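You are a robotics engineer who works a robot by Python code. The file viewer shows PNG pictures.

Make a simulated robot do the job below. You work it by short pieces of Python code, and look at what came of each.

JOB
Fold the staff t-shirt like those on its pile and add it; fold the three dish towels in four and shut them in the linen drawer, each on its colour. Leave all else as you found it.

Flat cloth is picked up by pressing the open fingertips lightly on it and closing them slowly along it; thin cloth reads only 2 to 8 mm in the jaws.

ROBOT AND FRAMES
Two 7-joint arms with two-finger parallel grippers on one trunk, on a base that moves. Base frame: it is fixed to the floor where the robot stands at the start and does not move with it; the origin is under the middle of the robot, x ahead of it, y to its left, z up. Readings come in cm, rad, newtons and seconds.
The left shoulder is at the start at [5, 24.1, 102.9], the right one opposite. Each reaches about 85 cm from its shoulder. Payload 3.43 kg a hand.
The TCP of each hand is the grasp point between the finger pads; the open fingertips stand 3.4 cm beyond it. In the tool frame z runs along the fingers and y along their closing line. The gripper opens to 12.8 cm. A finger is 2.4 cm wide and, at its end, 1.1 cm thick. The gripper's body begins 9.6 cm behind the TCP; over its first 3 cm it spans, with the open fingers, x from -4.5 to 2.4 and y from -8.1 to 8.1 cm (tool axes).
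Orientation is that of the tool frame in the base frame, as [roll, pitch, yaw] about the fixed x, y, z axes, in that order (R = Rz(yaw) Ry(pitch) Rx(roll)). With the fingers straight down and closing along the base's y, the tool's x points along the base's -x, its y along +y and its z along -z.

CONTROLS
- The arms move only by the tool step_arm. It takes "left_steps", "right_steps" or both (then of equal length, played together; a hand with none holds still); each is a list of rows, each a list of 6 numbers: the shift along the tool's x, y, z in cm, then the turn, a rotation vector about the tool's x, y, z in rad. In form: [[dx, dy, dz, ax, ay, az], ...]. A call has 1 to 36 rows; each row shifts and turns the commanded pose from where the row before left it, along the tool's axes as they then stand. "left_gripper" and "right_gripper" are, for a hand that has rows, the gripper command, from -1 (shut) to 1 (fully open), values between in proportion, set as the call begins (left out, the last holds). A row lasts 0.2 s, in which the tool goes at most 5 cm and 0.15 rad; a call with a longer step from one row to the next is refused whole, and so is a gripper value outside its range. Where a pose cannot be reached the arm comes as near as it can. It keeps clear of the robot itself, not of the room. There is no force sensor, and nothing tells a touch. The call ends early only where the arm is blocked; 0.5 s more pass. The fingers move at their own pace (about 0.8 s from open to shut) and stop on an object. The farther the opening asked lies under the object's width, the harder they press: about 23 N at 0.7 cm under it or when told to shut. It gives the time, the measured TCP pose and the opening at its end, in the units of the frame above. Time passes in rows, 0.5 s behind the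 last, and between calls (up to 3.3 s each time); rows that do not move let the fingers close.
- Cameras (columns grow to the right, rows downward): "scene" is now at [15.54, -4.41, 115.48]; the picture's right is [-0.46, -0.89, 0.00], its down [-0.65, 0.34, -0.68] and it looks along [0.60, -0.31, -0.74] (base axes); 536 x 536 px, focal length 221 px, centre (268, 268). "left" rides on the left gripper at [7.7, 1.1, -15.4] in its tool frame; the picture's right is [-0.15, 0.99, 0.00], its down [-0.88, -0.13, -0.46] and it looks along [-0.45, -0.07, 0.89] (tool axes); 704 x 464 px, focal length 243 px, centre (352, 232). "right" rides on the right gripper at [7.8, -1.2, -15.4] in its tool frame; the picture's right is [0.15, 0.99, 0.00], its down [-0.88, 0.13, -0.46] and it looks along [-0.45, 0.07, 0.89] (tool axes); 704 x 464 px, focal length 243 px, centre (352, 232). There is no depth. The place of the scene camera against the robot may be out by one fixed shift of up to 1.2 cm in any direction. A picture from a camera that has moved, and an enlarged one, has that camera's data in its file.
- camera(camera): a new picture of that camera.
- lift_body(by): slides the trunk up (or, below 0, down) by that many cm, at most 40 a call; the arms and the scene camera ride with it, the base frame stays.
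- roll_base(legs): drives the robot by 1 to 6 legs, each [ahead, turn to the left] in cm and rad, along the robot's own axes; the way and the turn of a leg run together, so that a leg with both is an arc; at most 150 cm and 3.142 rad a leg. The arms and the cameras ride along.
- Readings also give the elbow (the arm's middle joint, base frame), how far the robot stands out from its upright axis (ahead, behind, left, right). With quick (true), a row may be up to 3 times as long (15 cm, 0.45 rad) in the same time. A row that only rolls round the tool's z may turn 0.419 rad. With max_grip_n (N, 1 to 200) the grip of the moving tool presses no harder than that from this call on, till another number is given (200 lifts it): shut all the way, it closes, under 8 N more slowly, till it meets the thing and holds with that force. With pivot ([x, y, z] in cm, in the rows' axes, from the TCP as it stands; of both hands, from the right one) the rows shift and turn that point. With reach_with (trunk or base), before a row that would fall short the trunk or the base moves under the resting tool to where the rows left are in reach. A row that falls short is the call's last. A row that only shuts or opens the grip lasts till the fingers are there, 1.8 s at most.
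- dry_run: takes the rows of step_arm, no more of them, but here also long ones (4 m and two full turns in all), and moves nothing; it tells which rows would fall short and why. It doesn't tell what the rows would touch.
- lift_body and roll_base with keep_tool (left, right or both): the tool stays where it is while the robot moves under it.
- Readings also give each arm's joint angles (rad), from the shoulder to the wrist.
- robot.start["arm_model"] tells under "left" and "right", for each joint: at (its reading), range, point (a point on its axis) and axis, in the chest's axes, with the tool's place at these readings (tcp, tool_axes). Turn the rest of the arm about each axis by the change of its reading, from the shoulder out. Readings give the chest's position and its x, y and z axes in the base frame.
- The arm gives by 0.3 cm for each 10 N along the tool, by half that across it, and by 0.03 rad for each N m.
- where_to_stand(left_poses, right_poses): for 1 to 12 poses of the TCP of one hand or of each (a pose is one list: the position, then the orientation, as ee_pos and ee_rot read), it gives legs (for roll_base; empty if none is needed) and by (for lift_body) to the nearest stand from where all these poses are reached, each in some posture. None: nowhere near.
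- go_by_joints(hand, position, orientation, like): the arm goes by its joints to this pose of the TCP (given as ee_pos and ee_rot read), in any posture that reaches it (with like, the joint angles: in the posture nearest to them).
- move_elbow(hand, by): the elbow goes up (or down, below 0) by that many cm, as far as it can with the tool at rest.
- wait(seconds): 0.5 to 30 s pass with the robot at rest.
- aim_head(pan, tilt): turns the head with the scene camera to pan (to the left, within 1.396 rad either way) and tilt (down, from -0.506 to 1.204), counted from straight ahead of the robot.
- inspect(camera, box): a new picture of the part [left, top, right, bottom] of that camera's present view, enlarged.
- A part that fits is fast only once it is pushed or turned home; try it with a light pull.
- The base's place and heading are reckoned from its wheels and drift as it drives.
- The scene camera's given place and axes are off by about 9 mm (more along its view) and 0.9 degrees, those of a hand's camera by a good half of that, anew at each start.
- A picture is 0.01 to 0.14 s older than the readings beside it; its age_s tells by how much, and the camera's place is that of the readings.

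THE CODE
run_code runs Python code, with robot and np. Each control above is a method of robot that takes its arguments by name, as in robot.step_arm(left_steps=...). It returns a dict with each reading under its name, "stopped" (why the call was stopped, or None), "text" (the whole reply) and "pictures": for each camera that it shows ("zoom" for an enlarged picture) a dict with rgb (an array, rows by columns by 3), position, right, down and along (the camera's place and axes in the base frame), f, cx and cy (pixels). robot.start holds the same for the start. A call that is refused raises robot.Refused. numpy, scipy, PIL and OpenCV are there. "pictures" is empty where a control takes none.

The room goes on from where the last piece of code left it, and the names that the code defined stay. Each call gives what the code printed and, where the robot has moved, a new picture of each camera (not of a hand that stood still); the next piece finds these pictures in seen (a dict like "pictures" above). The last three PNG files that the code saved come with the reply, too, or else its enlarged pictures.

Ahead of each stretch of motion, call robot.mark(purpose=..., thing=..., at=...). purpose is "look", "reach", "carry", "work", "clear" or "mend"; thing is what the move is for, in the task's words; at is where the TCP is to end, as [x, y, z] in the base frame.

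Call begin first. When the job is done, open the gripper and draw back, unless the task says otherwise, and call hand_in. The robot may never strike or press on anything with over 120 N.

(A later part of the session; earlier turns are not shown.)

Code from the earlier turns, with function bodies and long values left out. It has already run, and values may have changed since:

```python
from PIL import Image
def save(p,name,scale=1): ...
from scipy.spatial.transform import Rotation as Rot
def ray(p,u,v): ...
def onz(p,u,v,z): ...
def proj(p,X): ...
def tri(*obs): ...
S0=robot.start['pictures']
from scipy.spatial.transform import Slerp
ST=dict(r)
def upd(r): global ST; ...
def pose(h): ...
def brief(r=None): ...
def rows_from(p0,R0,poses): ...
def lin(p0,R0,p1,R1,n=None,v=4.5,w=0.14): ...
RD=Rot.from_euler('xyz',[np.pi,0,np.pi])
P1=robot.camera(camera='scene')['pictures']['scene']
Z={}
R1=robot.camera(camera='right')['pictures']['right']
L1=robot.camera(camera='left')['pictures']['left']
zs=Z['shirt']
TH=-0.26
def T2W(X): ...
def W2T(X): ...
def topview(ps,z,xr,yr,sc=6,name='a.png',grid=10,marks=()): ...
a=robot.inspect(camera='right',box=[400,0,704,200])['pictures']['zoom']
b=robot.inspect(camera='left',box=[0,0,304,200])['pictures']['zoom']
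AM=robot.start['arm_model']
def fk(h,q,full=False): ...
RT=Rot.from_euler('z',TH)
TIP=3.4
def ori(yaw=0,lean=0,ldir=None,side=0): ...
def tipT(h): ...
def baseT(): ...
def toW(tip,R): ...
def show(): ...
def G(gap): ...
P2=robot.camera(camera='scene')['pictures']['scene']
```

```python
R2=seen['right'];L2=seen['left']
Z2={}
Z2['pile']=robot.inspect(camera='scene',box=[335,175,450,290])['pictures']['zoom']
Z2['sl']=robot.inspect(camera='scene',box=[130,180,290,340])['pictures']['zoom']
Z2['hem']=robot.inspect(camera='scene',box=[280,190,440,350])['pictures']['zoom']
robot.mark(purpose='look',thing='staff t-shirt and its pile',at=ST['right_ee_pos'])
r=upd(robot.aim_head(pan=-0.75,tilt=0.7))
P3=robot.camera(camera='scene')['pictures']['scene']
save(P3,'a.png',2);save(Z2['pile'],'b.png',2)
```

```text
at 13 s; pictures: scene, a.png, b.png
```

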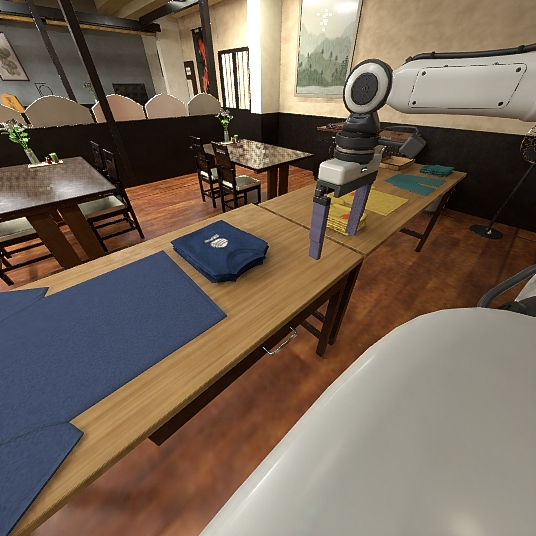

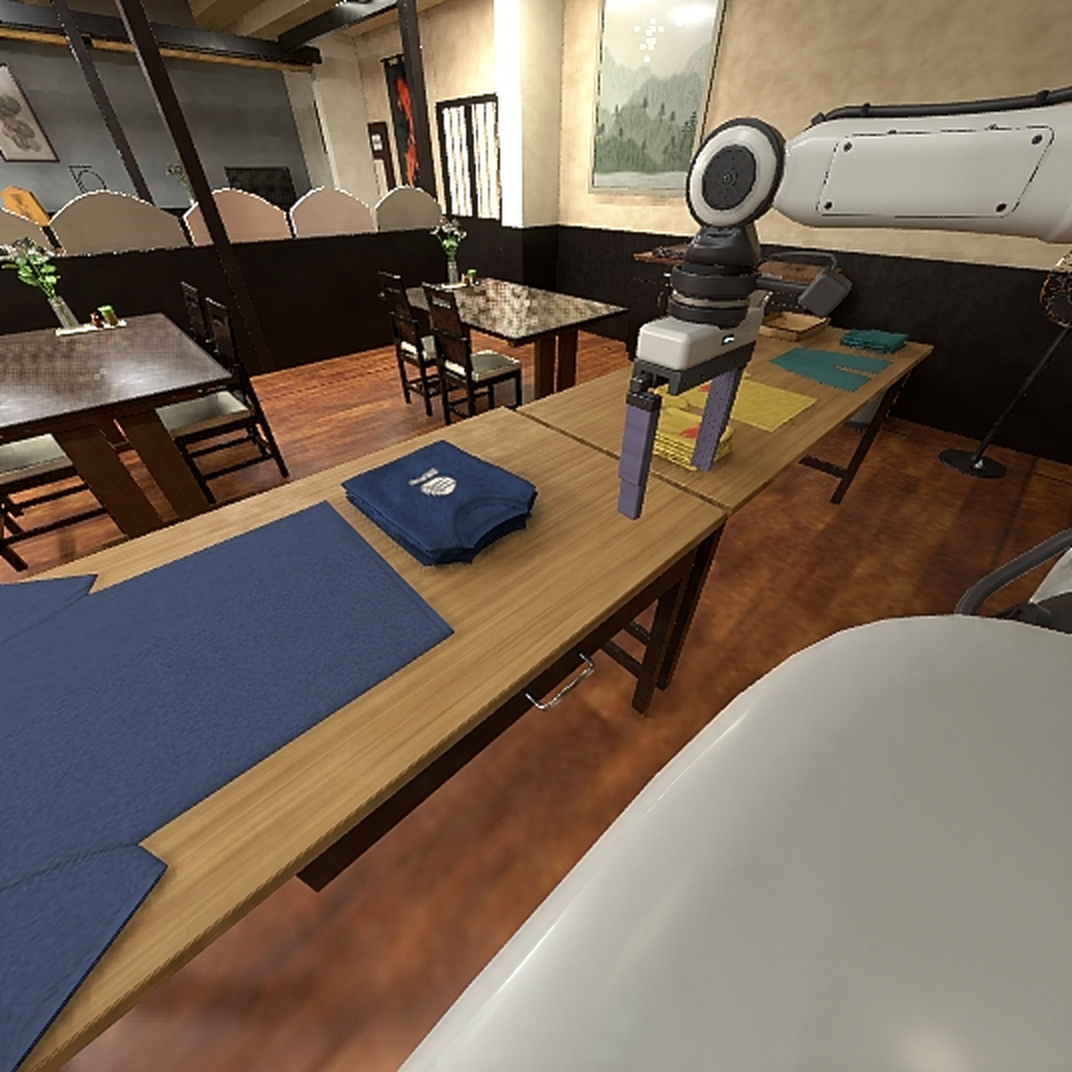

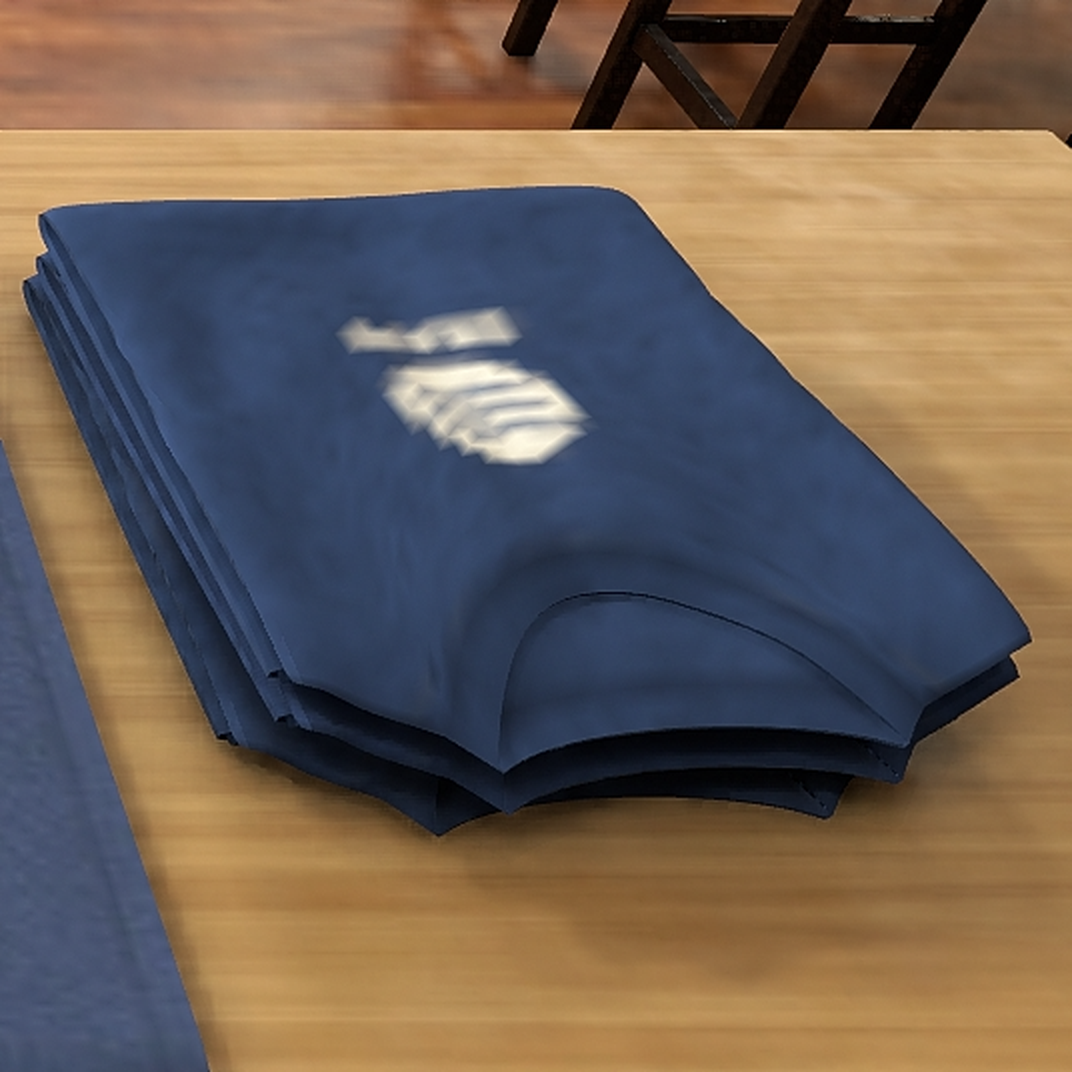

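```python
z1=robot.inspect(camera='scene',box=[320,130,480,290])['pictures']['zoom']
Z3=robot.inspect(camera='scene',box=[160,190,280,310])['pictures']['zoom']
z2=robot.inspect(camera='right',box=[0,180,220,340])['pictures']['zoom']
save(z1,'a.png',2);save(Z3,'b.png',2);save(z2,'c.png',1.3)
```

```text
at 13 s; pictures: a.png, b.png, c.png
```

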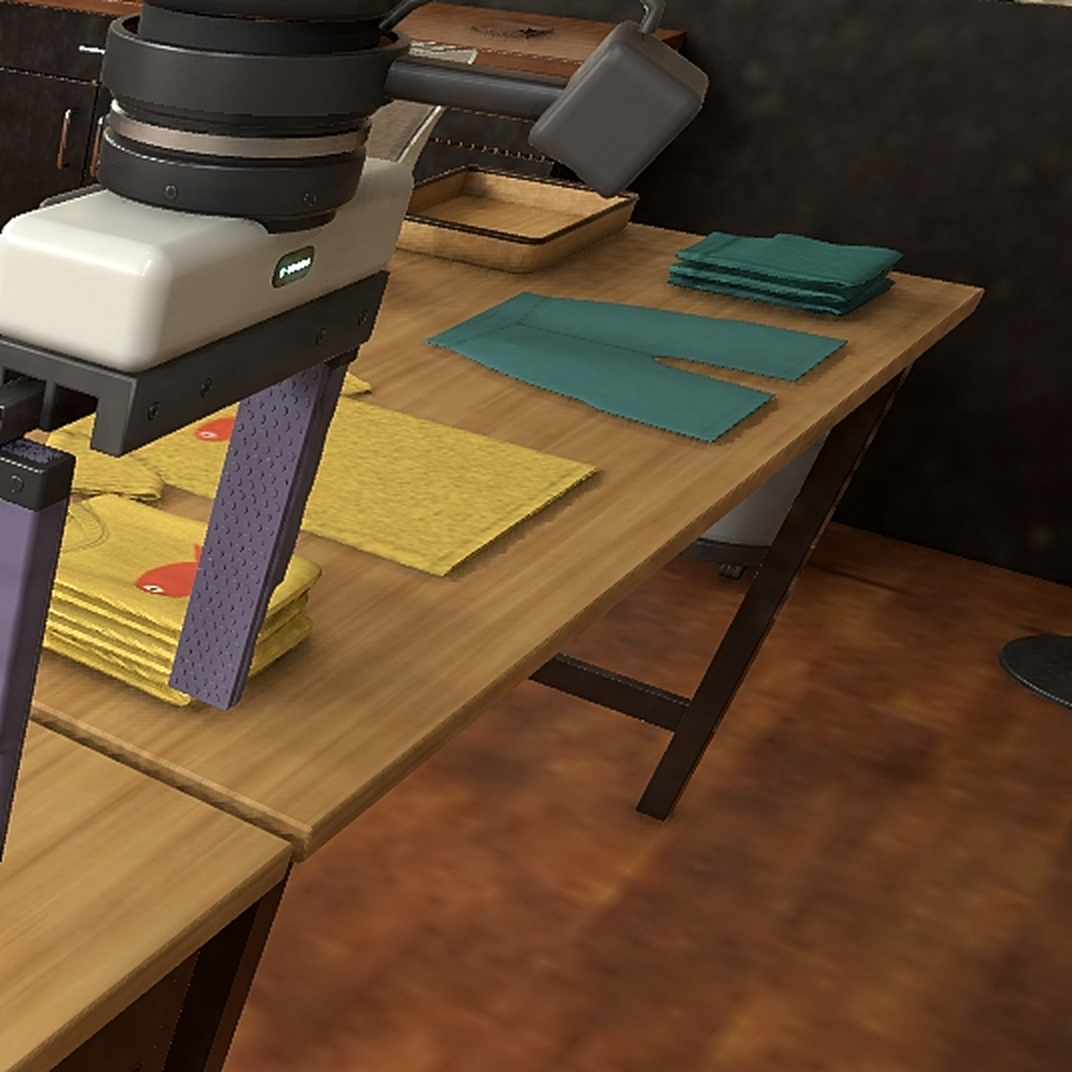

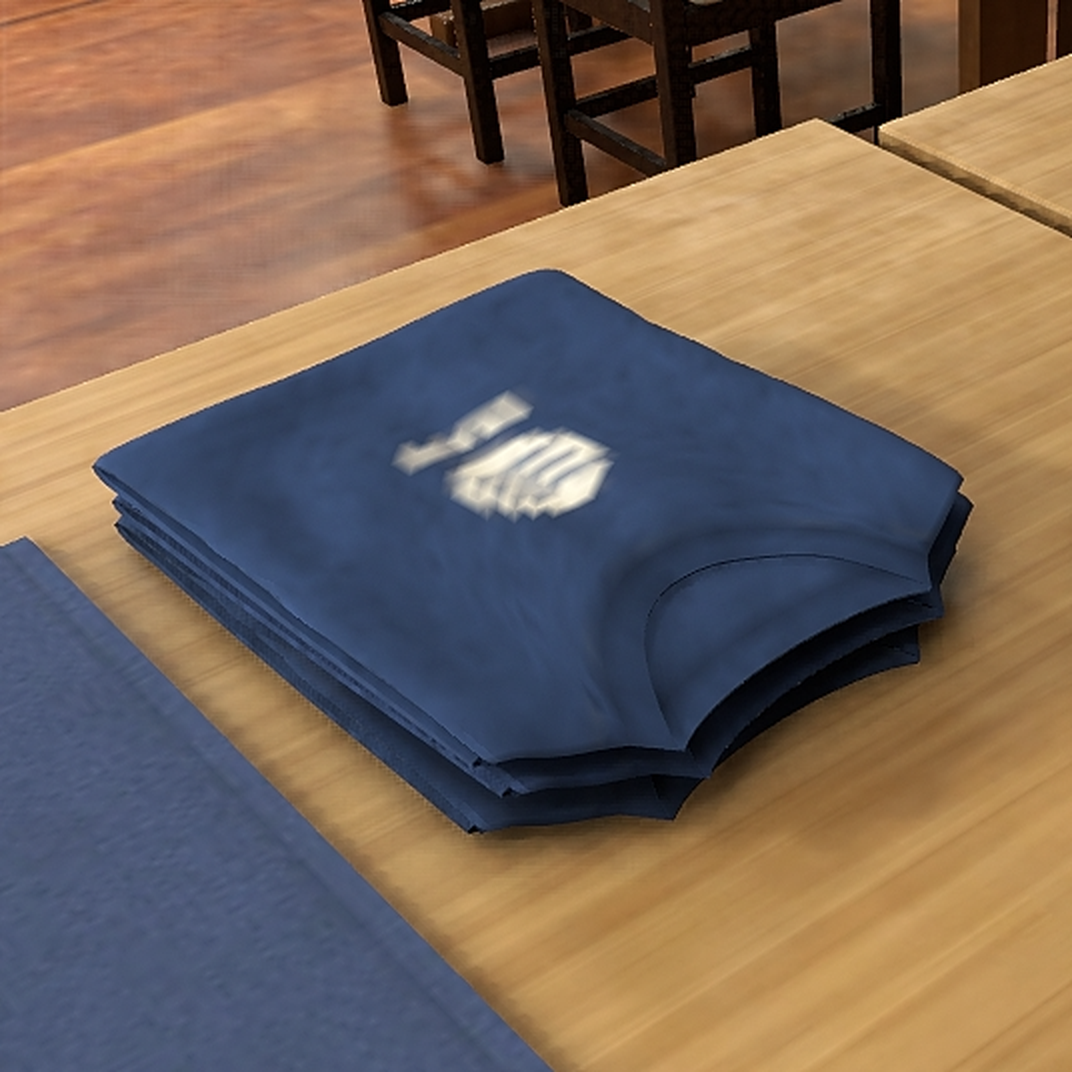

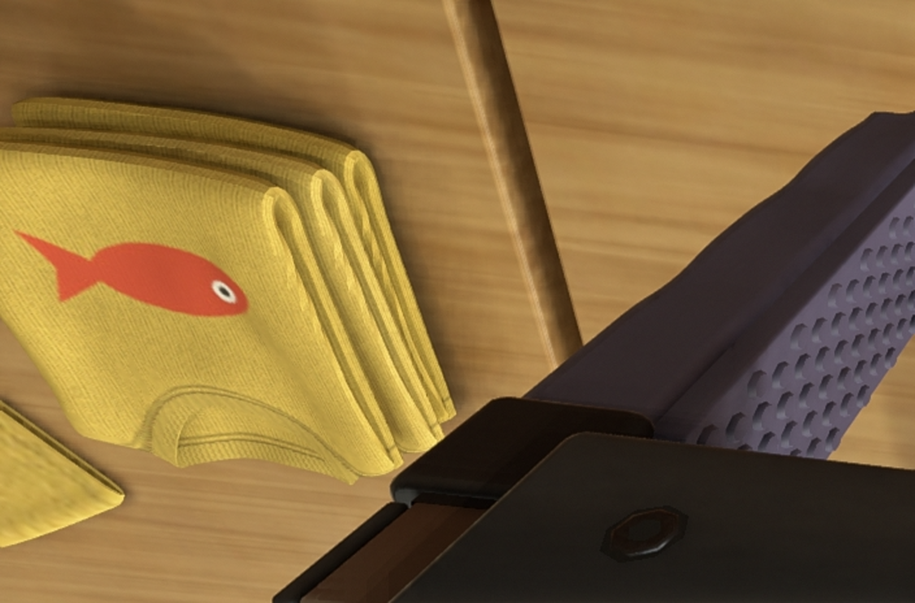

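```python
from scipy.interpolate import CubicSpline,PchipInterpolator
def ease(n,a=0.25):
    # trapezoid speed profile, n samples in (0,1]
    t=(np.arange(n)+.5)/n
    v=np.minimum(1,np.minimum(t,1-t)/a+0.15) if a>0 else np.ones(n)
    s=np.cumsum(v);return s/s[-1]
def curve(start,wps):
    P=np.array([start[0]]+[np.asarray(w[0],float) for w in wps]);Rs=[start[1]]
    for w in wps: Rs.append(w[1] if len(w)>1 and w[1] is not None else Rs[-1])
    seg=np.array([max(np.linalg.norm(P[i+1]-P[i]),30*(Rs[i].inv()*Rs[i+1]).magnitude(),1e-3) for i in range(len(P)-1)])
    return P,Rs,seg
CMD={}
def plan(L=None,Rr=None,v=4.0,a=0.25,n=None,hold=0,start=None,smooth=True):
    hs={h:w for h,w in(('left',L),('right',Rr)) if w}
    st={h:(start[h] if start and h in start else tipT(h)) for h in hs}
    C={h:curve(st[h],w) for h,w in hs.items()}
    if len(hs)==2 and len(L)==len(Rr):
        sg=np.maximum(C['left'][2],C['right'][2]);K={h:sg for h in hs}
    else: K={h:C[h][2] for h in hs}
    tot=max(k.sum() for k in K.values())
    n0=n or max(1,int(np.ceil(tot/v*(1.15 if a>0 else 1))))
    while True:
        s=ease(n0,a if n0>2 else 0);out={};ok=True;PS={}
        for h in hs:
            P,Rs,_=C[h];k=np.r_[0,np.cumsum(K[h])];k/=k[-1];ss=np.clip(s,0,1)
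            pp=PchipInterpolator(k,P)(ss) if smooth and len(P)>2 else np.stack([np.interp(ss,k,P[:,i]) for i in range(3)],1)
            rr=Slerp(k,Rot.concatenate(Rs))(ss)
            PS[h]=[(pp[i],rr[i]) for i in range(n0)]
            rows=rows_from(*toW(*st[h]),[toW(p_,R_) for p_,R_ in PS[h]])
            A=np.array(rows)
            if np.linalg.norm(A[:,:3],axis=1).max()>4.95 or np.linalg.norm(A[:,3:],axis=1).max()>0.148: ok=False
            out[h+'_steps']=rows+[[0]*6]*hold
        if ok: break
        n0+=1
    return out,PS
def dry(L=None,Rr=None,**k):
    o,_=plan(L,Rr,**k);n=len(next(iter(o.values())))
    if n>36: o,_=plan(L,Rr,**{**k,'n':None,'v':4.9,'a':0,'hold':0});o={k_:v_[:36] for k_,v_ in o.items()};print('(first 36 rows at full speed only)')
    t=robot.dry_run(**o)['text'];print(n,'rows:',t);return 'every row is in reach' in t
def go(L=None,Rr=None,gl=None,gr=None,quiet=False,extra={},**k):
    o,PS=plan(L,Rr,**k);n=len(next(iter(o.values())))
    ch=int(np.ceil(n/36));m=int(np.ceil(n/ch))
    for i in range(0,n,m):
        kw={k_:v_[i:i+m] for k_,v_ in o.items()}
        if i==0:
            if gl is not None: kw['left_gripper']=G(gl)
            if gr is not None: kw['right_gripper']=G(gr)
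        r=upd(robot.step_arm(**kw,**extra))
        if r['stopped']: print('STOPPED',r['stopped']);break
    for h in PS:
        CMD[h]=PS[h][-1];t,R=tipT(h)
        e=t-CMD[h][0];ea=np.degrees((R.inv()*CMD[h][1]).magnitude())
        if not quiet or np.linalg.norm(e)>0.5: print(' err',h,e,'%.1f deg'%ea)
    if not quiet: show()
    return r
def mark(purpose,thing,tip,R=None):
    robot.mark(purpose=purpose,thing=thing,at=[round(float(v),1) for v in toW(tip,R if R is not None else ori())[0]])
L=[([55,29,96],ori()),([58.5,24.8,85],ori())];Rr=[([64,-26,96],ori()),([68.7,-22,85],ori())]
if dry(L,Rr):
    mark('reach','staff t-shirt',[58.5,24.8,85])
    upd(robot.aim_head(pan=0.0,tilt=0.85))
    go(L,Rr,gl=4.5,gr=4.5)
```

```text
12 rows: right hand would fall short: row 9, 10, 11, 12 (row 9: joint 1, 2 at its end (1 is at the shoulder); short by 0.4 cm and 0.0 rad; another posture of the arm reaches the last pose; with reach_with the robot looks for a place from which the rows are in reach)
at 13 s; pictures: scene
```

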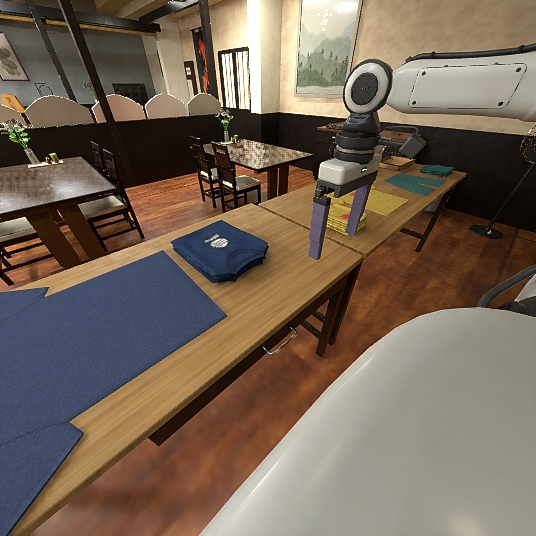

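```python
from scipy.optimize import least_squares
def to_chest(tip,R,base,cz):
    Rb=Rot.from_euler('z',base[2]);p=np.asarray(tip,float)-R.apply([0,0,TIP])
    return Rb.inv().apply(p-np.array([base[0],base[1],cz])),(Rb.inv()*R).as_matrix()
QN={'left':np.array([1.5,0.8,-1.4,1.4,1.6,-1.6,0.5]),'right':np.array([1.5,0.8,1.4,1.4,1.5,-1.6,0.0])}
def ik(h,tip,R,base=None,cz=None,q0=None,wn=0.02,qn=None):
    base=baseT() if base is None else base;cz=ST['chest position'][2] if cz is None else cz
    p,Rm=to_chest(tip,R,base,cz);rg=np.array(AM[h]['range']);q0=np.clip(QN[h] if q0 is None else np.array(q0,float),rg[:,0]+.021,rg[:,1]-.021)
    qn=q0 if qn is None else qn
    def f(q):
        pp,RR=fk(h,q);return np.r_[pp-p,20*Rot.from_matrix(RR.T@Rm).as_rotvec(),wn*(q-qn)]
    s=least_squares(f,q0,bounds=(rg[:,0]+.02,rg[:,1]-.02),max_nfev=60)
    pts=fk(h,s.x,True)[2];Rb=Rot.from_euler('z',base[2])
    return s.x,float(np.linalg.norm(s.fun[:6])),Rb.apply(pts)+[base[0],base[1],cz]
for tp in([68.7,-22,92],[68.7,-22,79.5],[53,-22,82],[70,-22,82]):
    for q0 in ([1.5,0.8,1.4,1.4,0.6,-1.6,0.],[1.5,0.8,-1.4,1.4,1.5,-1.6,0.],[1.5,0.8,1.4,1.4,-1.5,1.6,3.]):
        q,e,pts=ik('right',tp,ori(),q0=q0);print(tp,q,round(e,2),pts[3])
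for tp in([58.5,24.8,79.5],[43,24.8,82],[80,24.8,82]):
    q,e,pts=ik('left',tp,ori(),q0=ST['left_joint angles']);print(tp,q,round(e,2),pts[3])
```

```text
[68.7, -22, 92] [ 1.03  0.37 -0.62  1.25  0.79 -1.99  0.44] 0.0 [ 42.79 -32.74 108.15]
[68.7, -22, 92] [ 1.44  0.59 -1.44  1.25  1.45 -1.59  0.64] 0.0 [ 43.42 -38.27 118.63]
[68.7, -22, 92] [ 1.03  0.13 -0.12  0.94 -2.84  1.99  2.98] 6.41 [ 44.27 -26.29 107.68]
[68.7, -22, 79.5] [ 0.76  0.15 -0.28  1.1   0.31 -1.82  0.18] 0.0 [ 39.51 -26.66 100.99]
[68.7, -22, 79.5] [ 1.24  0.53 -1.49  1.1   1.35 -1.37  0.58] 0.0 [ 43.14 -36.46 112.97]
[68.7, -22, 79.5] [ 0.79  0.13 -0.09  0.99 -2.84  1.8   2.98] 4.98 [ 40.14 -26.34 101.63]
[53, -22, 82] [ 0.44  0.55 -0.49  1.92  0.74 -1.99  0.65] 0.0 [ 29.84 -37.85  98.22]
[53, -22, 82] [ 1.17  0.92 -1.5   1.92  1.26 -1.42  1.01] 0.0 [ 35.57 -45.98 114.02]
[53, -22, 82] [ 0.15  0.09  0.12  1.99 -2.84  1.99  2.98] 6.57 [ 23.32 -25.46  91.63]
[70, -22, 82] [ 0.81 -0.01 -0.01  1.06  0.   -1.87  0.01] 0.0 [ 40.76 -22.27 101.98]
[70, -22, 82] [ 1.29  0.51 -1.48  1.06  1.38 -1.41  0.55] 0.0 [ 43.83 -35.87 114.17]
[70, -22, 82] [ 0.88  0.13 -0.11  0.93 -2.84  1.82  2.98] 4.99 [ 41.81 -26.24 103.7 ]
[58.5, 24.8, 79.5] [ 1.22  0.8  -1.58  1.66  1.3  -1.34  0.9 ] 0.0 [ 39.    46.45 113.9 ]
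[43, 24.8, 82] [ 1.16  1.08 -1.62  2.29  1.14 -1.39  1.26] 0.0 [ 32.22  52.17 115.21]
[80, 24.8, 82] [ 1.35  0.05 -1.36  0.13  1.34 -1.3   0.08] 1.98 [ 47.58  25.32 115.44]
at 13 s; pictures: none, as the robot has not moved
```

```python
def goj(h,tip,R,like):
    p,Rw=toW(tip,R)
    r=upd(robot.go_by_joints(hand=h,position=[float(v) for v in p],orientation=[float(v) for v in Rw.as_euler('xyz')],like=[float(v) for v in like]));CMD[h]=(np.array(tip,float),R);return r
mark('reach','staff t-shirt',[68.7,-22,85])
upd(robot.aim_head(pan=0.0,tilt=0.85))
goj('right',[68.7,-22,93],ori(),[1.44,0.59,-1.44,1.25,1.45,-1.59,0.64]);show()
L=[([55,29,96],ori()),([58.5,24.8,85],ori())];Rr=[([68.7,-22,85],ori())]
if dry(L,Rr):
    mark('reach','staff t-shirt',[58.5,24.8,85])
    go(L,Rr,gl=4.5,gr=4.5)
```

```text
t 18.0 stopped None baseT [12.05  1.74 -0.01] chest z 121.84
  left tip [ 44.04  46.24 108.72] z [-0. -0. -1.] x [-1.  0.  0.] gap 12.8 elb [ 19.  57. 122.] q [ 1.81  1.57 -1.33  1.98  1.77 -2.    0.46]
  right tip [ 68.75 -21.96  93.04] z [ 0. -0. -1.] x [-1. -0. -0.] gap 12.81 elb [ 43. -38. 119.] q [ 1.46  0.58 -1.43  1.23  1.45 -1.61  0.63]
11 rows: every row is in reach
 err left [-0.48  0.18 -0.16] 0.4 deg
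 err right [ 0.12  0.06 -0.12] 0.2 deg
t 20.7 stopped None baseT [12.05  1.74 -0.01] chest z 121.82
  left tip [58.02 24.98 84.84] z [-0.  0. -1.] x [-1.  0.  0.] gap 4.49 elb [ 39.  47. 117.] q [ 1.38  0.84 -1.63  1.74  1.41 -1.4   0.92]
  right tip [ 68.82 -21.94  84.88] z [ 0. -0. -1.] x [-1. -0. -0.] gap 4.52 elb [ 43. -37. 115.] q [ 1.32  0.56 -1.46  1.18  1.38 -1.47  0.61]
at 21 s; pictures: scene, right, left
```

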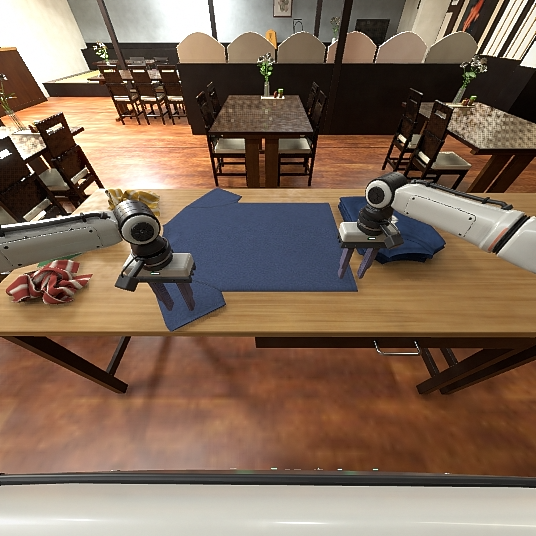

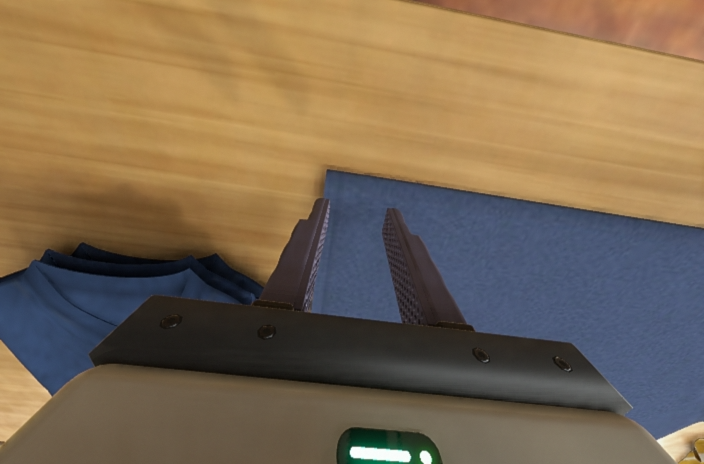

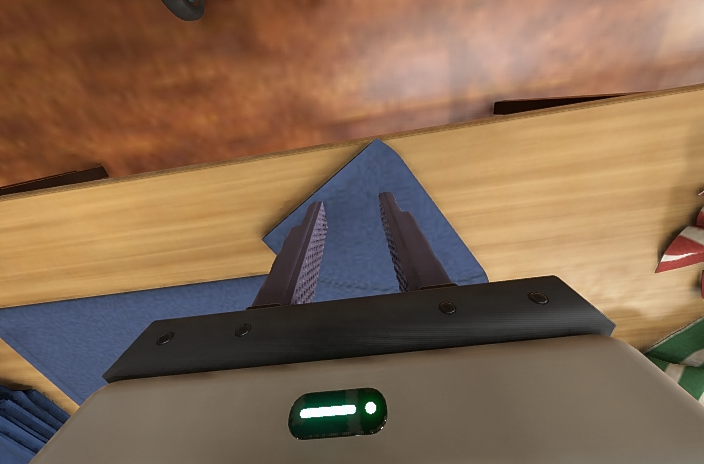

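```python
R4=seen['right'];L4=seen['left'];P4=seen['scene'];ST4=dict(ST)
Z4l=robot.inspect(camera='scene',box=[140,250,230,340])['pictures']['zoom']
Z4r=robot.inspect(camera='scene',box=[315,220,405,310])['pictures']['zoom']
R4z=robot.inspect(camera='right',box=[280,140,456,256])['pictures']['zoom']
L4z=robot.inspect(camera='left',box=[250,130,426,246])['pictures']['zoom']
save(Z4l,'a.png',2);save(Z4r,'b.png',2)
Image.fromarray(np.vstack([R4z['rgb'],L4z['rgb']]).astype(np.uint8)).save('c.png')
def tipcorners(st,h):
    p=np.array(st[h+'_ee_pos']);R=Rot.from_euler('xyz',st[h+'_ee_rot']);g=st[h+'_finger_gap']/2
    return np.array([p+R.apply([1.2,s*(g+t),3.4]) for s in(1,-1) for t in(0,1.1)])
print(proj(Z4l,tipcorners(ST4,'left'))*2);print(proj(Z4r,tipcorners(ST4,'right'))*2)
print(proj(R4z,tipcorners(ST4,'right')));print(proj(L4z,tipcorners(ST4,'left'))+[0,464])
```

```text
[[307.58 745.2 ]
 [255.73 745.15]
 [519.16 745.39]
 [570.98 745.44]]
[[313.84 695.39]
 [268.08 695.68]
 [501.85 694.19]
 [547.59 693.9 ]]
[[404.72 251.71]
 [457.19 259.02]
 [184.96 221.1 ]
 [130.45 213.5 ]]
[[500.67 724.37]
 [555.31 716.54]
 [281.87 755.7 ]
 [229.28 763.23]]
at 21 s; pictures: a.png, b.png, c.png
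```

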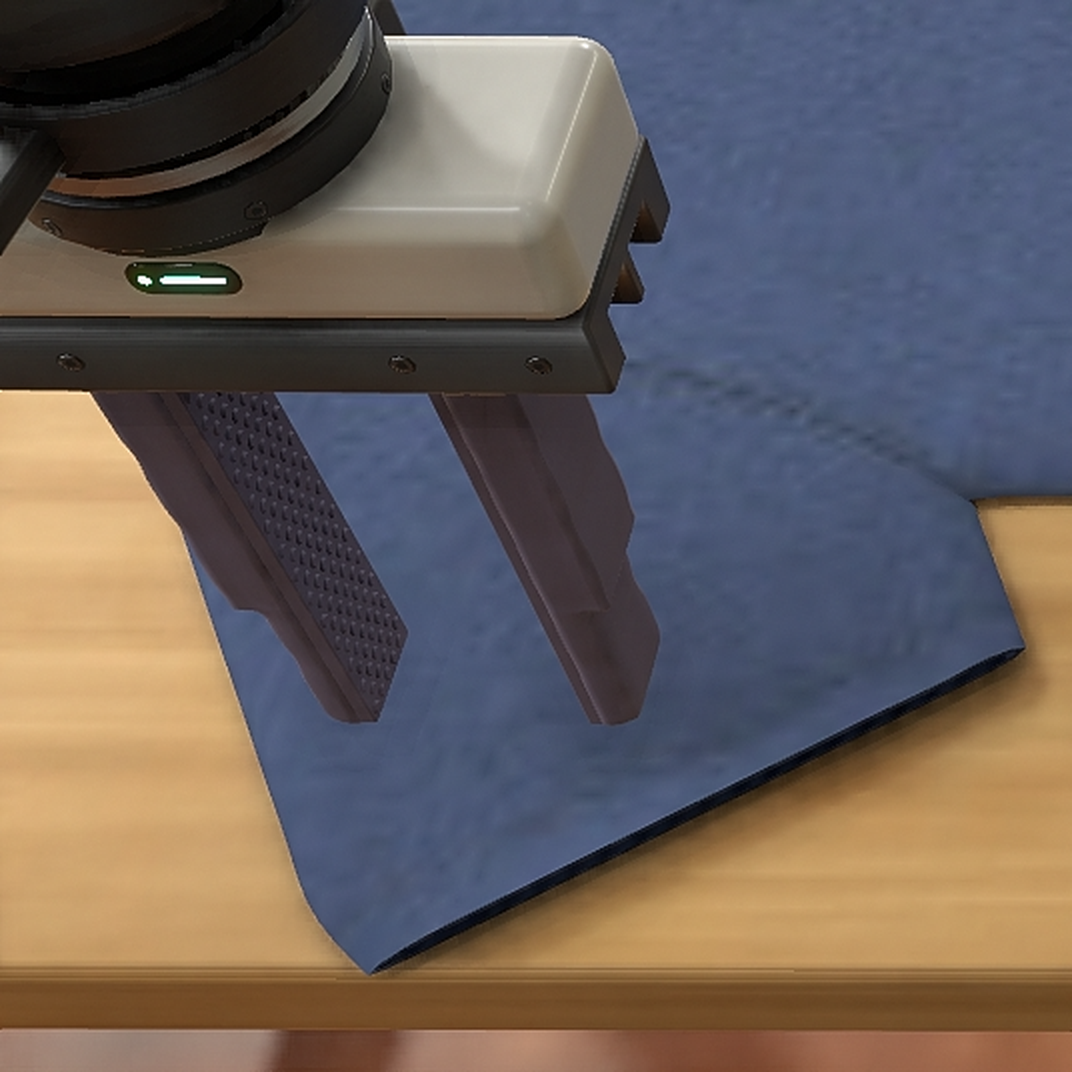

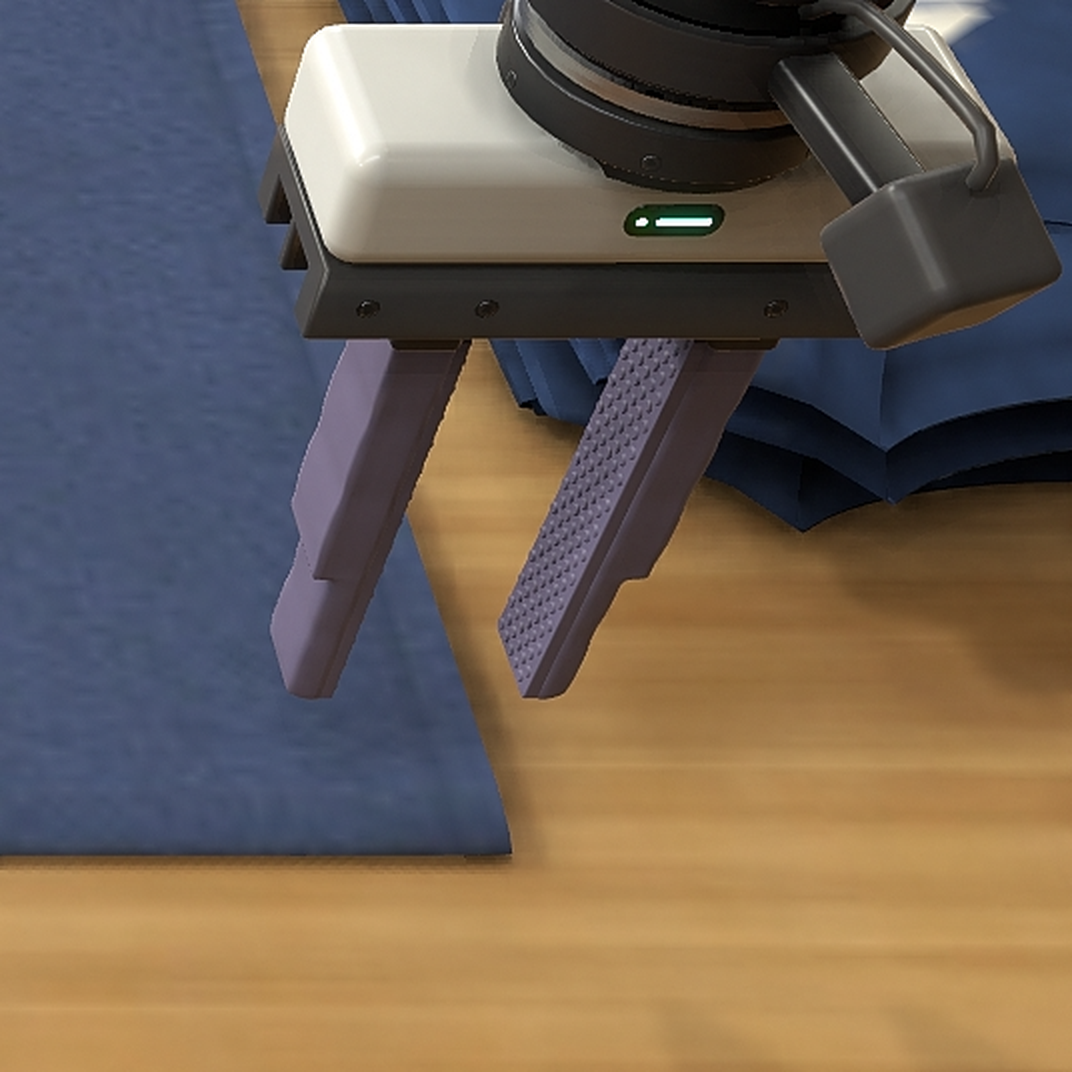

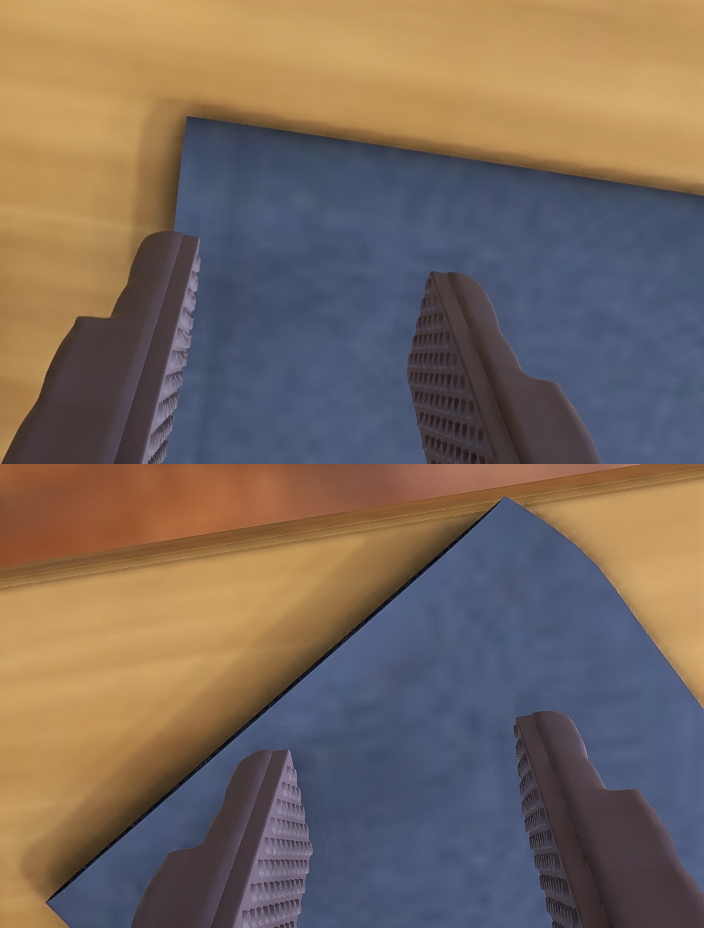

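```python
CAL={c:np.zeros(6) for c in('scene','left','right')}
def cal(p,c,x=None):
    x=CAL[c] if x is None else x
    M=np.array([p['right'],p['down'],p['along']],float).T
    U,_,Vt=np.linalg.svd(M);M=U@Vt
    M2=M@Rot.from_rotvec(x[3:6]).as_matrix()
    q=dict(p);q['position']=np.array(p['position'])+M@x[:3];q['right'],q['down'],q['along']=M2.T
    return q
s0=robot.start
# (picture, camera, stand, u, v, sigma px)
OB={
'hemN':[(S0['scene'],'scene',0,317.7,212.5,.7),(S0['left'],'left',0,111,313,1),(zs,'scene',0,494,405.5,1),(R1,'right',0,353.5,263,1),(L1,'left',0,35,307,1),(R2,'right',1,418.5,260,1),(L2,'left',1,82,290.5,1),(Z4r,'scene',1,256,427,2),(R4z,'right',1,187.5,116.5,1.5),(P3,'scene',1,227,316,.7)],
'hemF':[(S0['scene'],'scene',0,279,151.5,.7),(zs,'scene',0,438,199.5,1),(P2,'scene',1,329.5,203,.7),(Z3,'scene',1,12,268.5,1.5)],
'slN1':[(S0['scene'],'scene',0,109.5,273.5,.7),(S0['right'],'right',0,654,366,1),(zs,'scene',0,57,396.5,1),(R1,'right',0,570,294,1),(R2,'right',1,670.5,240,1),(Z4l,'scene',1,186,487,2),(L4z,'left',1,505,33,1.5)],
'slN2':[(S0['scene'],'scene',0,175.5,241.5,.7),(zs,'scene',0,175.5,369,1),(R2,'right',1,589,264,1),(Z4l,'scene',1,512.5,325,2),(L4z,'left',1,46,438,1.5),(P3,'scene',1,84,432.5,.7)],
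'pitN':[(zs,'scene',0,170,340.5,1),(Z4l,'scene',1,487,251,2),(R2,'right',1,587.5,280.5,1),(P3,'scene',1,69,421.5,.7)],
'tabFL':[(P1,'scene',0,80,298,1),(L2,'left',1,564,172,1.5)],
'red':[(Z['tow'],'scene',0,274,345,1),(L4,'left',1,655,272,1)],
'pc1':[(Z['pile'],'scene',0,201,389,1.5),(Z2['pile'],'scene',1,220,417.5,1.5),(Z3,'scene',1,336,410,1.5),(Z4r,'scene',1,402,266,2),(R4,'right',1,217,253,1)],
'pc2':[(Z['pile'],'scene',0,395,417.5,1.5),(Z2['pile'],'scene',1,415,409,1.5),(Z3,'scene',1,459.5,330.5,1.5),(R4,'right',1,80,242.5,1)],
'pt1':[(Z['pile'],'scene',0,233,365,1.5),(Z2['pile'],'scene',1,250.5,385,1.5),(Z3,'scene',1,344,376,1.5),(Z4r,'scene',1,442.5,226,2),(R4,'right',1,190,268,1)],
'pt2':[(Z['pile'],'scene',0,434,389,1.5),(Z2['pile'],'scene',1,455,372,1.5),(Z3,'scene',1,465,296,1.5),(R4,'right',1,33,260,1)],
'ptFL':[(Z['pile'],'scene',0,44,129,1.5),(Z2['pile'],'scene',1,20,107,1.5),(Z3,'scene',1,46.5,233,1.5),(S0['scene'],'scene',0,288,141.5,1)],
}
FO=[(Z4l,'scene',ST4,'left',1,188.5,360.5,2),(Z4l,'scene',ST4,'left',-1,296,361.5,2),(Z4r,'scene',ST4,'right',1,166.5,348.5,2),(Z4r,'scene',ST4,'right',-1,262,348.5,2),
(R4z,'right',ST4,'right',1,432,271,1.5),(R4z,'right',ST4,'right',-1,199,237,1.5),(L4z,'left',ST4,'left',1,517,253,1.5),(L4z,'left',ST4,'left',-1,289,286,1.5),
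(S0['right'],'right',s0,'right',1,439,215.5,1),(S0['right'],'right',s0,'right',-1,277,191.5,1),(S0['left'],'left',s0,'left',1,432,185.5,1),(S0['left'],'left',s0,'left',-1,273,208,1),
(S0['scene'],'scene',s0,'left',1,156.5,286,1),(S0['scene'],'scene',s0,'left',-1,230,260.5,1),(S0['scene'],'scene',s0,'right',1,387,238,1),(S0['scene'],'scene',s0,'right',-1,433,219,1)]
names=list(OB);X0=np.array([tri(*[(o[0],o[3],o[4]) for o in OB[n]])[0] for n in names])
def res(x,vb=False):
    C={'scene':x[:6],'left':x[6:12],'right':x[12:18]};od=x[18:21];fg=x[21:23];X=x[23:].reshape(-1,3);o=[]
    for n,Xi in zip(names,X):
        for p,c,st,u,v,sg in OB[n]:
            Xw=Xi if st==1 else Rot.from_euler('z',od[2]).apply(Xi)+[od[0],od[1],0]
            e=(proj(cal(p,c,C[c]),Xw)-[u,v])/np.hypot(sg,p['f']*0.001);o+=list(e)
            if vb: print(n,c,st,e)
    for p,c,st,h,s_,u,v,sg in FO:
        Xw=np.array(st[h+'_ee_pos'])+Rot.from_euler('xyz',st[h+'_ee_rot']).apply([1.2+fg[1],s_*(st[h+'_finger_gap']/2+fg[0]),3.4])
        e=(proj(cal(p,c,C[c]),Xw)-[u,v])/np.hypot(sg,p['f']*0.001);o+=list(e)
        if vb: print('fin',c,h,e)
    o+=list(x[:3]/.8)+list(x[3:6]/.012)+list(x[6:9]/.45)+list(x[9:12]/.007)+list(x[12:15]/.45)+list(x[15:18]/.007)+list(od/[.3,.3,.005])+list(fg/.1)
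    zz=X[:5,2];o+=list((zz-zz.mean())/.15)
    return np.array(o)
sol=least_squares(res,np.r_[np.zeros(23),X0.ravel()],loss='soft_l1');x=sol.x
np.set_printoptions(precision=3)
print(x[:6],x[6:12],x[12:18],x[18:23],np.sqrt(np.mean(sol.fun**2)),sep='\n');np.set_printoptions(precision=2)
for n,Xi in zip(names,x[23:].reshape(-1,3)): print(n,W2T(Xi))
_=res(x,True)
```

```text
[-0.511  0.47  -1.196  0.014 -0.007 -0.005]
[-0.191  0.605  0.34   0.001  0.002  0.001]
[-0.468  0.172  0.512  0.006 -0.001 -0.008]
[-0.01   0.028 -0.001  0.095 -0.52 ]
0.7566565713668765
hemN [ 66.88 -25.12  80.26]
hemF [116.56 -25.26  80.25]
slN1 [53.74 27.9  80.19]
slN2 [62.14 14.4  80.21]
pitN [66.64 16.35 80.25]
tabFL [54.46 87.64 78.99]
red [74.45 60.16 79.4 ]
pc1 [ 77.71 -36.09  80.62]
pc2 [ 78.77 -50.77  80.45]
pt1 [ 77.47 -36.93  84.04]
pt2 [ 78.83 -51.62  84.06]
ptFL [111.47 -27.85  85.59]
hemN scene 0 [-0.06  0.34]
hemN left 0 [ 0.35 -0.49]
hemN scene 0 [0.39 0.18]
hemN right 0 [-1.09 -1.32]
hemN left 0 [ 0.08 -0.35]
hemN right 1 [ 1.02 -0.47]
hemN left 1 [-0.86  0.52]
hemN scene 1 [ 0.23 -0.59]
hemN right 1 [0.32 0.36]
hemN scene 1 [ 0.91 -0.  ]
hemF scene 0 [-1.36  0.38]
hemF scene 0 [ 0.03 -0.09]
hemF scene 1 [-1.38 -0.32]
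hemF scene 1 [ 1.3  -0.23]
slN1 scene 0 [-0.6   0.31]
slN1 right 0 [0.32 0.24]
slN1 scene 0 [-0.34 -0.11]
slN1 right 0 [-0.67 -0.23]
slN1 right 1 [-0.37  0.04]
slN1 scene 1 [-0.5  -0.22]
slN1 left 1 [-0.35  0.05]
slN2 scene 0 [ 0.7  -0.43]
slN2 scene 0 [ 0.42 -0.69]
slN2 right 1 [ 1.75 -0.13]
slN2 scene 1 [0.05 0.26]
slN2 left 1 [0.25 0.01]
slN2 scene 1 [0.61 0.3 ]
pitN scene 0 [-0.01  0.22]
pitN scene 1 [-0.48 -0.52]
pitN right 1 [-0.06 -0.1 ]
pitN scene 1 [0.59 0.16]
tabFL scene 0 [ 0.7  -0.35]
tabFL left 1 [ 0.22 -0.66]
red scene 0 [-0.03  0.36]
red left 1 [0.06 0.27]
pc1 scene 0 [ 0.26 -0.17]
pc1 scene 1 [-0.26  0.19]
pc1 scene 1 [0.04 0.08]
pc1 scene 1 [-0.21 -0.14]
pc1 right 1 [-0.19 -0.08]
pc2 scene 0 [ 0.01 -0.38]
pc2 scene 1 [ 0.2  -0.08]
pc2 scene 1 [0.19 0.13]
pc2 right 1 [ 0.18 -0.14]
pt1 scene 0 [-0.25  0.15]
pt1 scene 1 [0.61 0.99]
pt1 scene 1 [-0.97 -0.15]
pt1 scene 1 [ 0.05 -0.01]
pt1 right 1 [-0.1   0.32]
pt2 scene 0 [-0.2   0.16]
pt2 scene 1 [-0.55  0.48]
pt2 scene 1 [ 0.51 -0.73]
pt2 right 1 [-0.18  0.2 ]
ptFL scene 0 [ 0.14 -0.72]
ptFL scene 1 [0.22 0.26]
ptFL scene 1 [-0.02  0.16]
ptFL scene 0 [-0.55  0.35]
fin scene left [-0.35  0.02]
fin scene left [-0.57 -0.07]
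fin scene right [-0.64  0.23]
fin scene right [-0.36  0.19]
fin right right [-0.24  0.27]
fin right right [0.56 0.34]
fin left left [ 0.09 -0.25]
fin left left [-0.73 -0.18]
fin right right [-1.56 -1.6 ]
fin right right [-0.4  -1.89]
fin left left [0.45 0.68]
fin left left [1.74 0.85]
fin scene left [-0.55 -0.07]
fin scene left [0.74 0.01]
fin scene right [ 2.81 -0.5 ]
fin scene right [2.65 0.41]
at 21 s; pictures: none, as the robot has not moved
```

```python
FO2=[(Z4l,'scene',ST4,'left',1,204,316.5,2),(Z4r,'scene',ST4,'right',-1,249,314,2),(R4z,'right',ST4,'right',1,408,372,4),(L4z,'left',ST4,'left',-1,312,388,4)]
def res2(x,vb=False):
    o=list(res(x[:-1]));C={'scene':x[:6],'left':x[6:12],'right':x[12:18]}
    for p,c,st,h,s_,u,v,sg in FO2:
        Xw=np.array(st[h+'_ee_pos'])+Rot.from_euler('xyz',st[h+'_ee_rot']).apply([x[-1],s_*(st[h+'_finger_gap']/2+x[21]),3.4])
        e=(proj(cal(p,c,C[c]),Xw)-[u,v])/np.hypot(sg,p['f']*0.001);o+=list(e)
        if vb: print(c,h,e)
    return np.array(o)
sol=least_squares(res2,np.r_[x,-1.2],loss='soft_l1');x2=sol.x;_=res2(x2,True)
print(x2[:23].round(3),x2[-1])
CAL={'scene':x2[:6],'left':x2[6:12],'right':x2[12:18]}
zs_=cal(zs,'scene');ZT=79.7
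SH={}
for n,(u,v) in dict(hemN=(988,811),hemF=(876,399),pitN=(340,681),pitF=(454,343),slN1=(114,793),slN2=(351,738),slF1=(375,276),slF2=(478,322),shN=(66,588),shF=(243,331),nkN=(71,475),nkF=(138,386)).items():
    SH[n]=W2T(onz(zs_,u/2,v/2,80.2));print(n,SH[n])
pA,pB,pC=cal(Z['pile'],'scene'),cal(Z2['pile'],'scene'),cal(Z3,'scene');pS=cal(S0['scene'],'scene')
for n,a_,b_,c_ in [('FL',(88,258),(40,214),(93,466)),('NR',(998,712),(1030,640),(964,481)),('NL',(262,618),(272,673),(476,764)),('c1',(466,730),(501,770),(688,752)),('c2',(868,778),(910,744),(930,592)),('FR',(612,302),(622,190),(550,269))]:
    t=tri((pA,a_[0]/2,a_[1]/2),(pB,b_[0]/2,b_[1]/2),(pC,c_[0]/2,c_[1]/2));print(n,W2T(t[0]),t[1])
```

```text
scene left [-0.23 -0.25]
scene right [-0.15 -0.23]
right right [-0.03  0.03]
left left [-0.47 -0.25]
[-0.51  0.47 -1.2   0.01 -0.01 -0.01 -0.2   0.6   0.33  0.    0.    0.   -0.47  0.16  0.51  0.01 -0.   -0.01 -0.01  0.03 -0.    0.09 -0.52] -1.6306572243989967
hemN [ 66.92 -25.15  80.2 ]
hemF [116.59 -25.38  80.2 ]
pitN [66.74 16.33 80.2 ]
pitF [116.66  16.26  80.2 ]
slN1 [53.75 27.81 80.2 ]
slN2 [62.01 14.4  80.2 ]
slF1 [130.13  27.82  80.2 ]
slF2 [122.    14.46  80.2 ]
shN [70.48 39.14 80.2 ]
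shF [113.22  38.7   80.2 ]
nkN [84.15 45.2  80.2 ]
nkF [99.67 45.28 80.2 ]
FL [112.49 -28.2   84.99] [0.15, 0.07, 0.08]
NR [ 83.27 -57.72  85.02] [0.06, 0.04, 0.04]
NL [ 81.95 -30.13  84.62] [0.13, 0.1, 0.04]
c1 [ 78.18 -37.46  83.39] [0.08, 0.12, 0.12]
c2 [ 78.24 -51.07  84.61] [0.11, 0.09, 0.1]
FR [112.13 -53.98  86.46] [0.01, 0.01, 0.01]
at 21 s; pictures: none, as the robot has not moved
```

```python
mark('reach','staff t-shirt',[58,26,79.6])
go([([58,26,81.5],ori()),([58,26,79.6],ori())],[([67.8,-21.5,81.5],ori()),([67.8,-21.5,79.6],ori())],v=1.5)
```

```text
err left [ 0.37 -0.11  0.66] 0.7 deg
 err right [-0.22 -0.06  0.52] 0.4 deg
t 22.0 stopped None baseT [12.04  1.73 -0.01] chest z 121.81
  left tip [58.37 25.89 80.26] z [ 0.01 -0.   -1.  ] x [-1.   -0.01 -0.01] gap 4.49 elb [ 39.  47. 115.] q [ 1.28  0.83 -1.65  1.67  1.34 -1.3   0.89]
  right tip [ 67.58 -21.56  80.12] z [ 0.01  0.   -1.  ] x [-1.  0. -0.] gap 4.52 elb [ 43. -37. 113.] q [ 1.23  0.55 -1.46  1.17  1.33 -1.39  0.62]
at 22 s; pictures: scene, right, left
```

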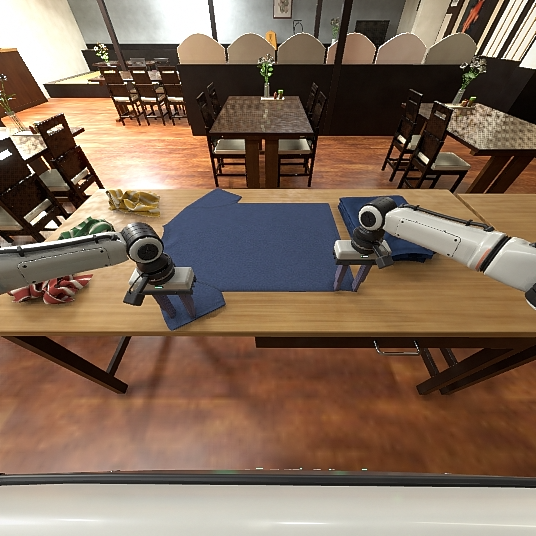

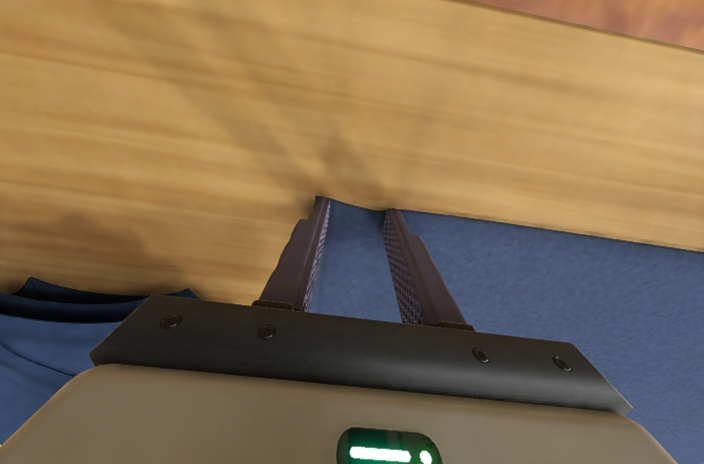

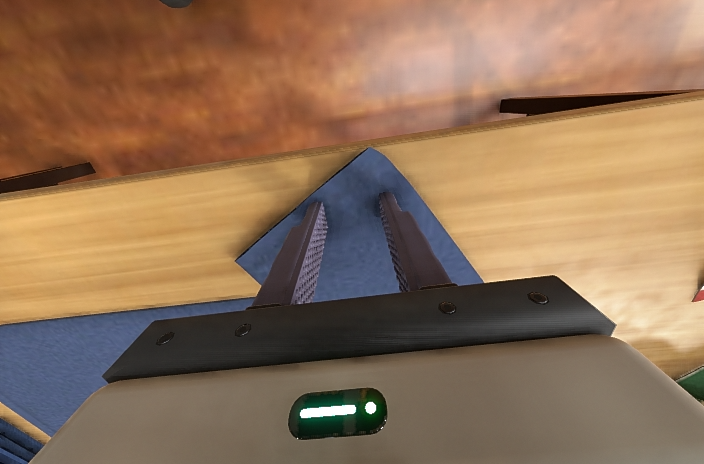

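```python
CMD['left']=(np.array([58.4,25.85,79.76]),ori());CMD['right']=(np.array([67.65,-21.56,79.72]),ori())
mark('work','staff t-shirt',[58.4,25.85,80])
r=go([([58.4,25.6,79.9],ori())],[([67.65,-19.7,79.85],ori())],n=4,a=0,hold=3,gl=0,gr=0,start=CMD,extra=dict(max_grip_n=22))
a=robot.inspect(camera='right',box=[270,140,446,256])['pictures']['zoom'];b=robot.inspect(camera='left',box=[260,130,436,246])['pictures']['zoom']
Image.fromarray(np.vstack([a['rgb'],b['rgb']]).astype(np.uint8)).save('c.png')
```

```text
err left [ 0.09 -0.01  0.35] 0.6 deg
 err right [0.12 0.07 0.36] 0.3 deg
t 24.2 stopped None baseT [12.05  1.74 -0.01] chest z 121.88
  left tip [58.49 25.59 80.25] z [ 0.01 -0.   -1.  ] x [-1.   -0.   -0.01] gap 0.39 elb [ 39.  47. 115.] q [ 1.28  0.82 -1.65  1.67  1.34 -1.31  0.9 ]
  right tip [ 67.77 -19.63  80.21] z [ 0.01  0.   -1.  ] x [-1.  0. -0.] gap 0.34 elb [ 43. -36. 113.] q [ 1.25  0.51 -1.5   1.16  1.34 -1.38  0.66]
at 24 s; pictures: scene, right, left, c.png
```

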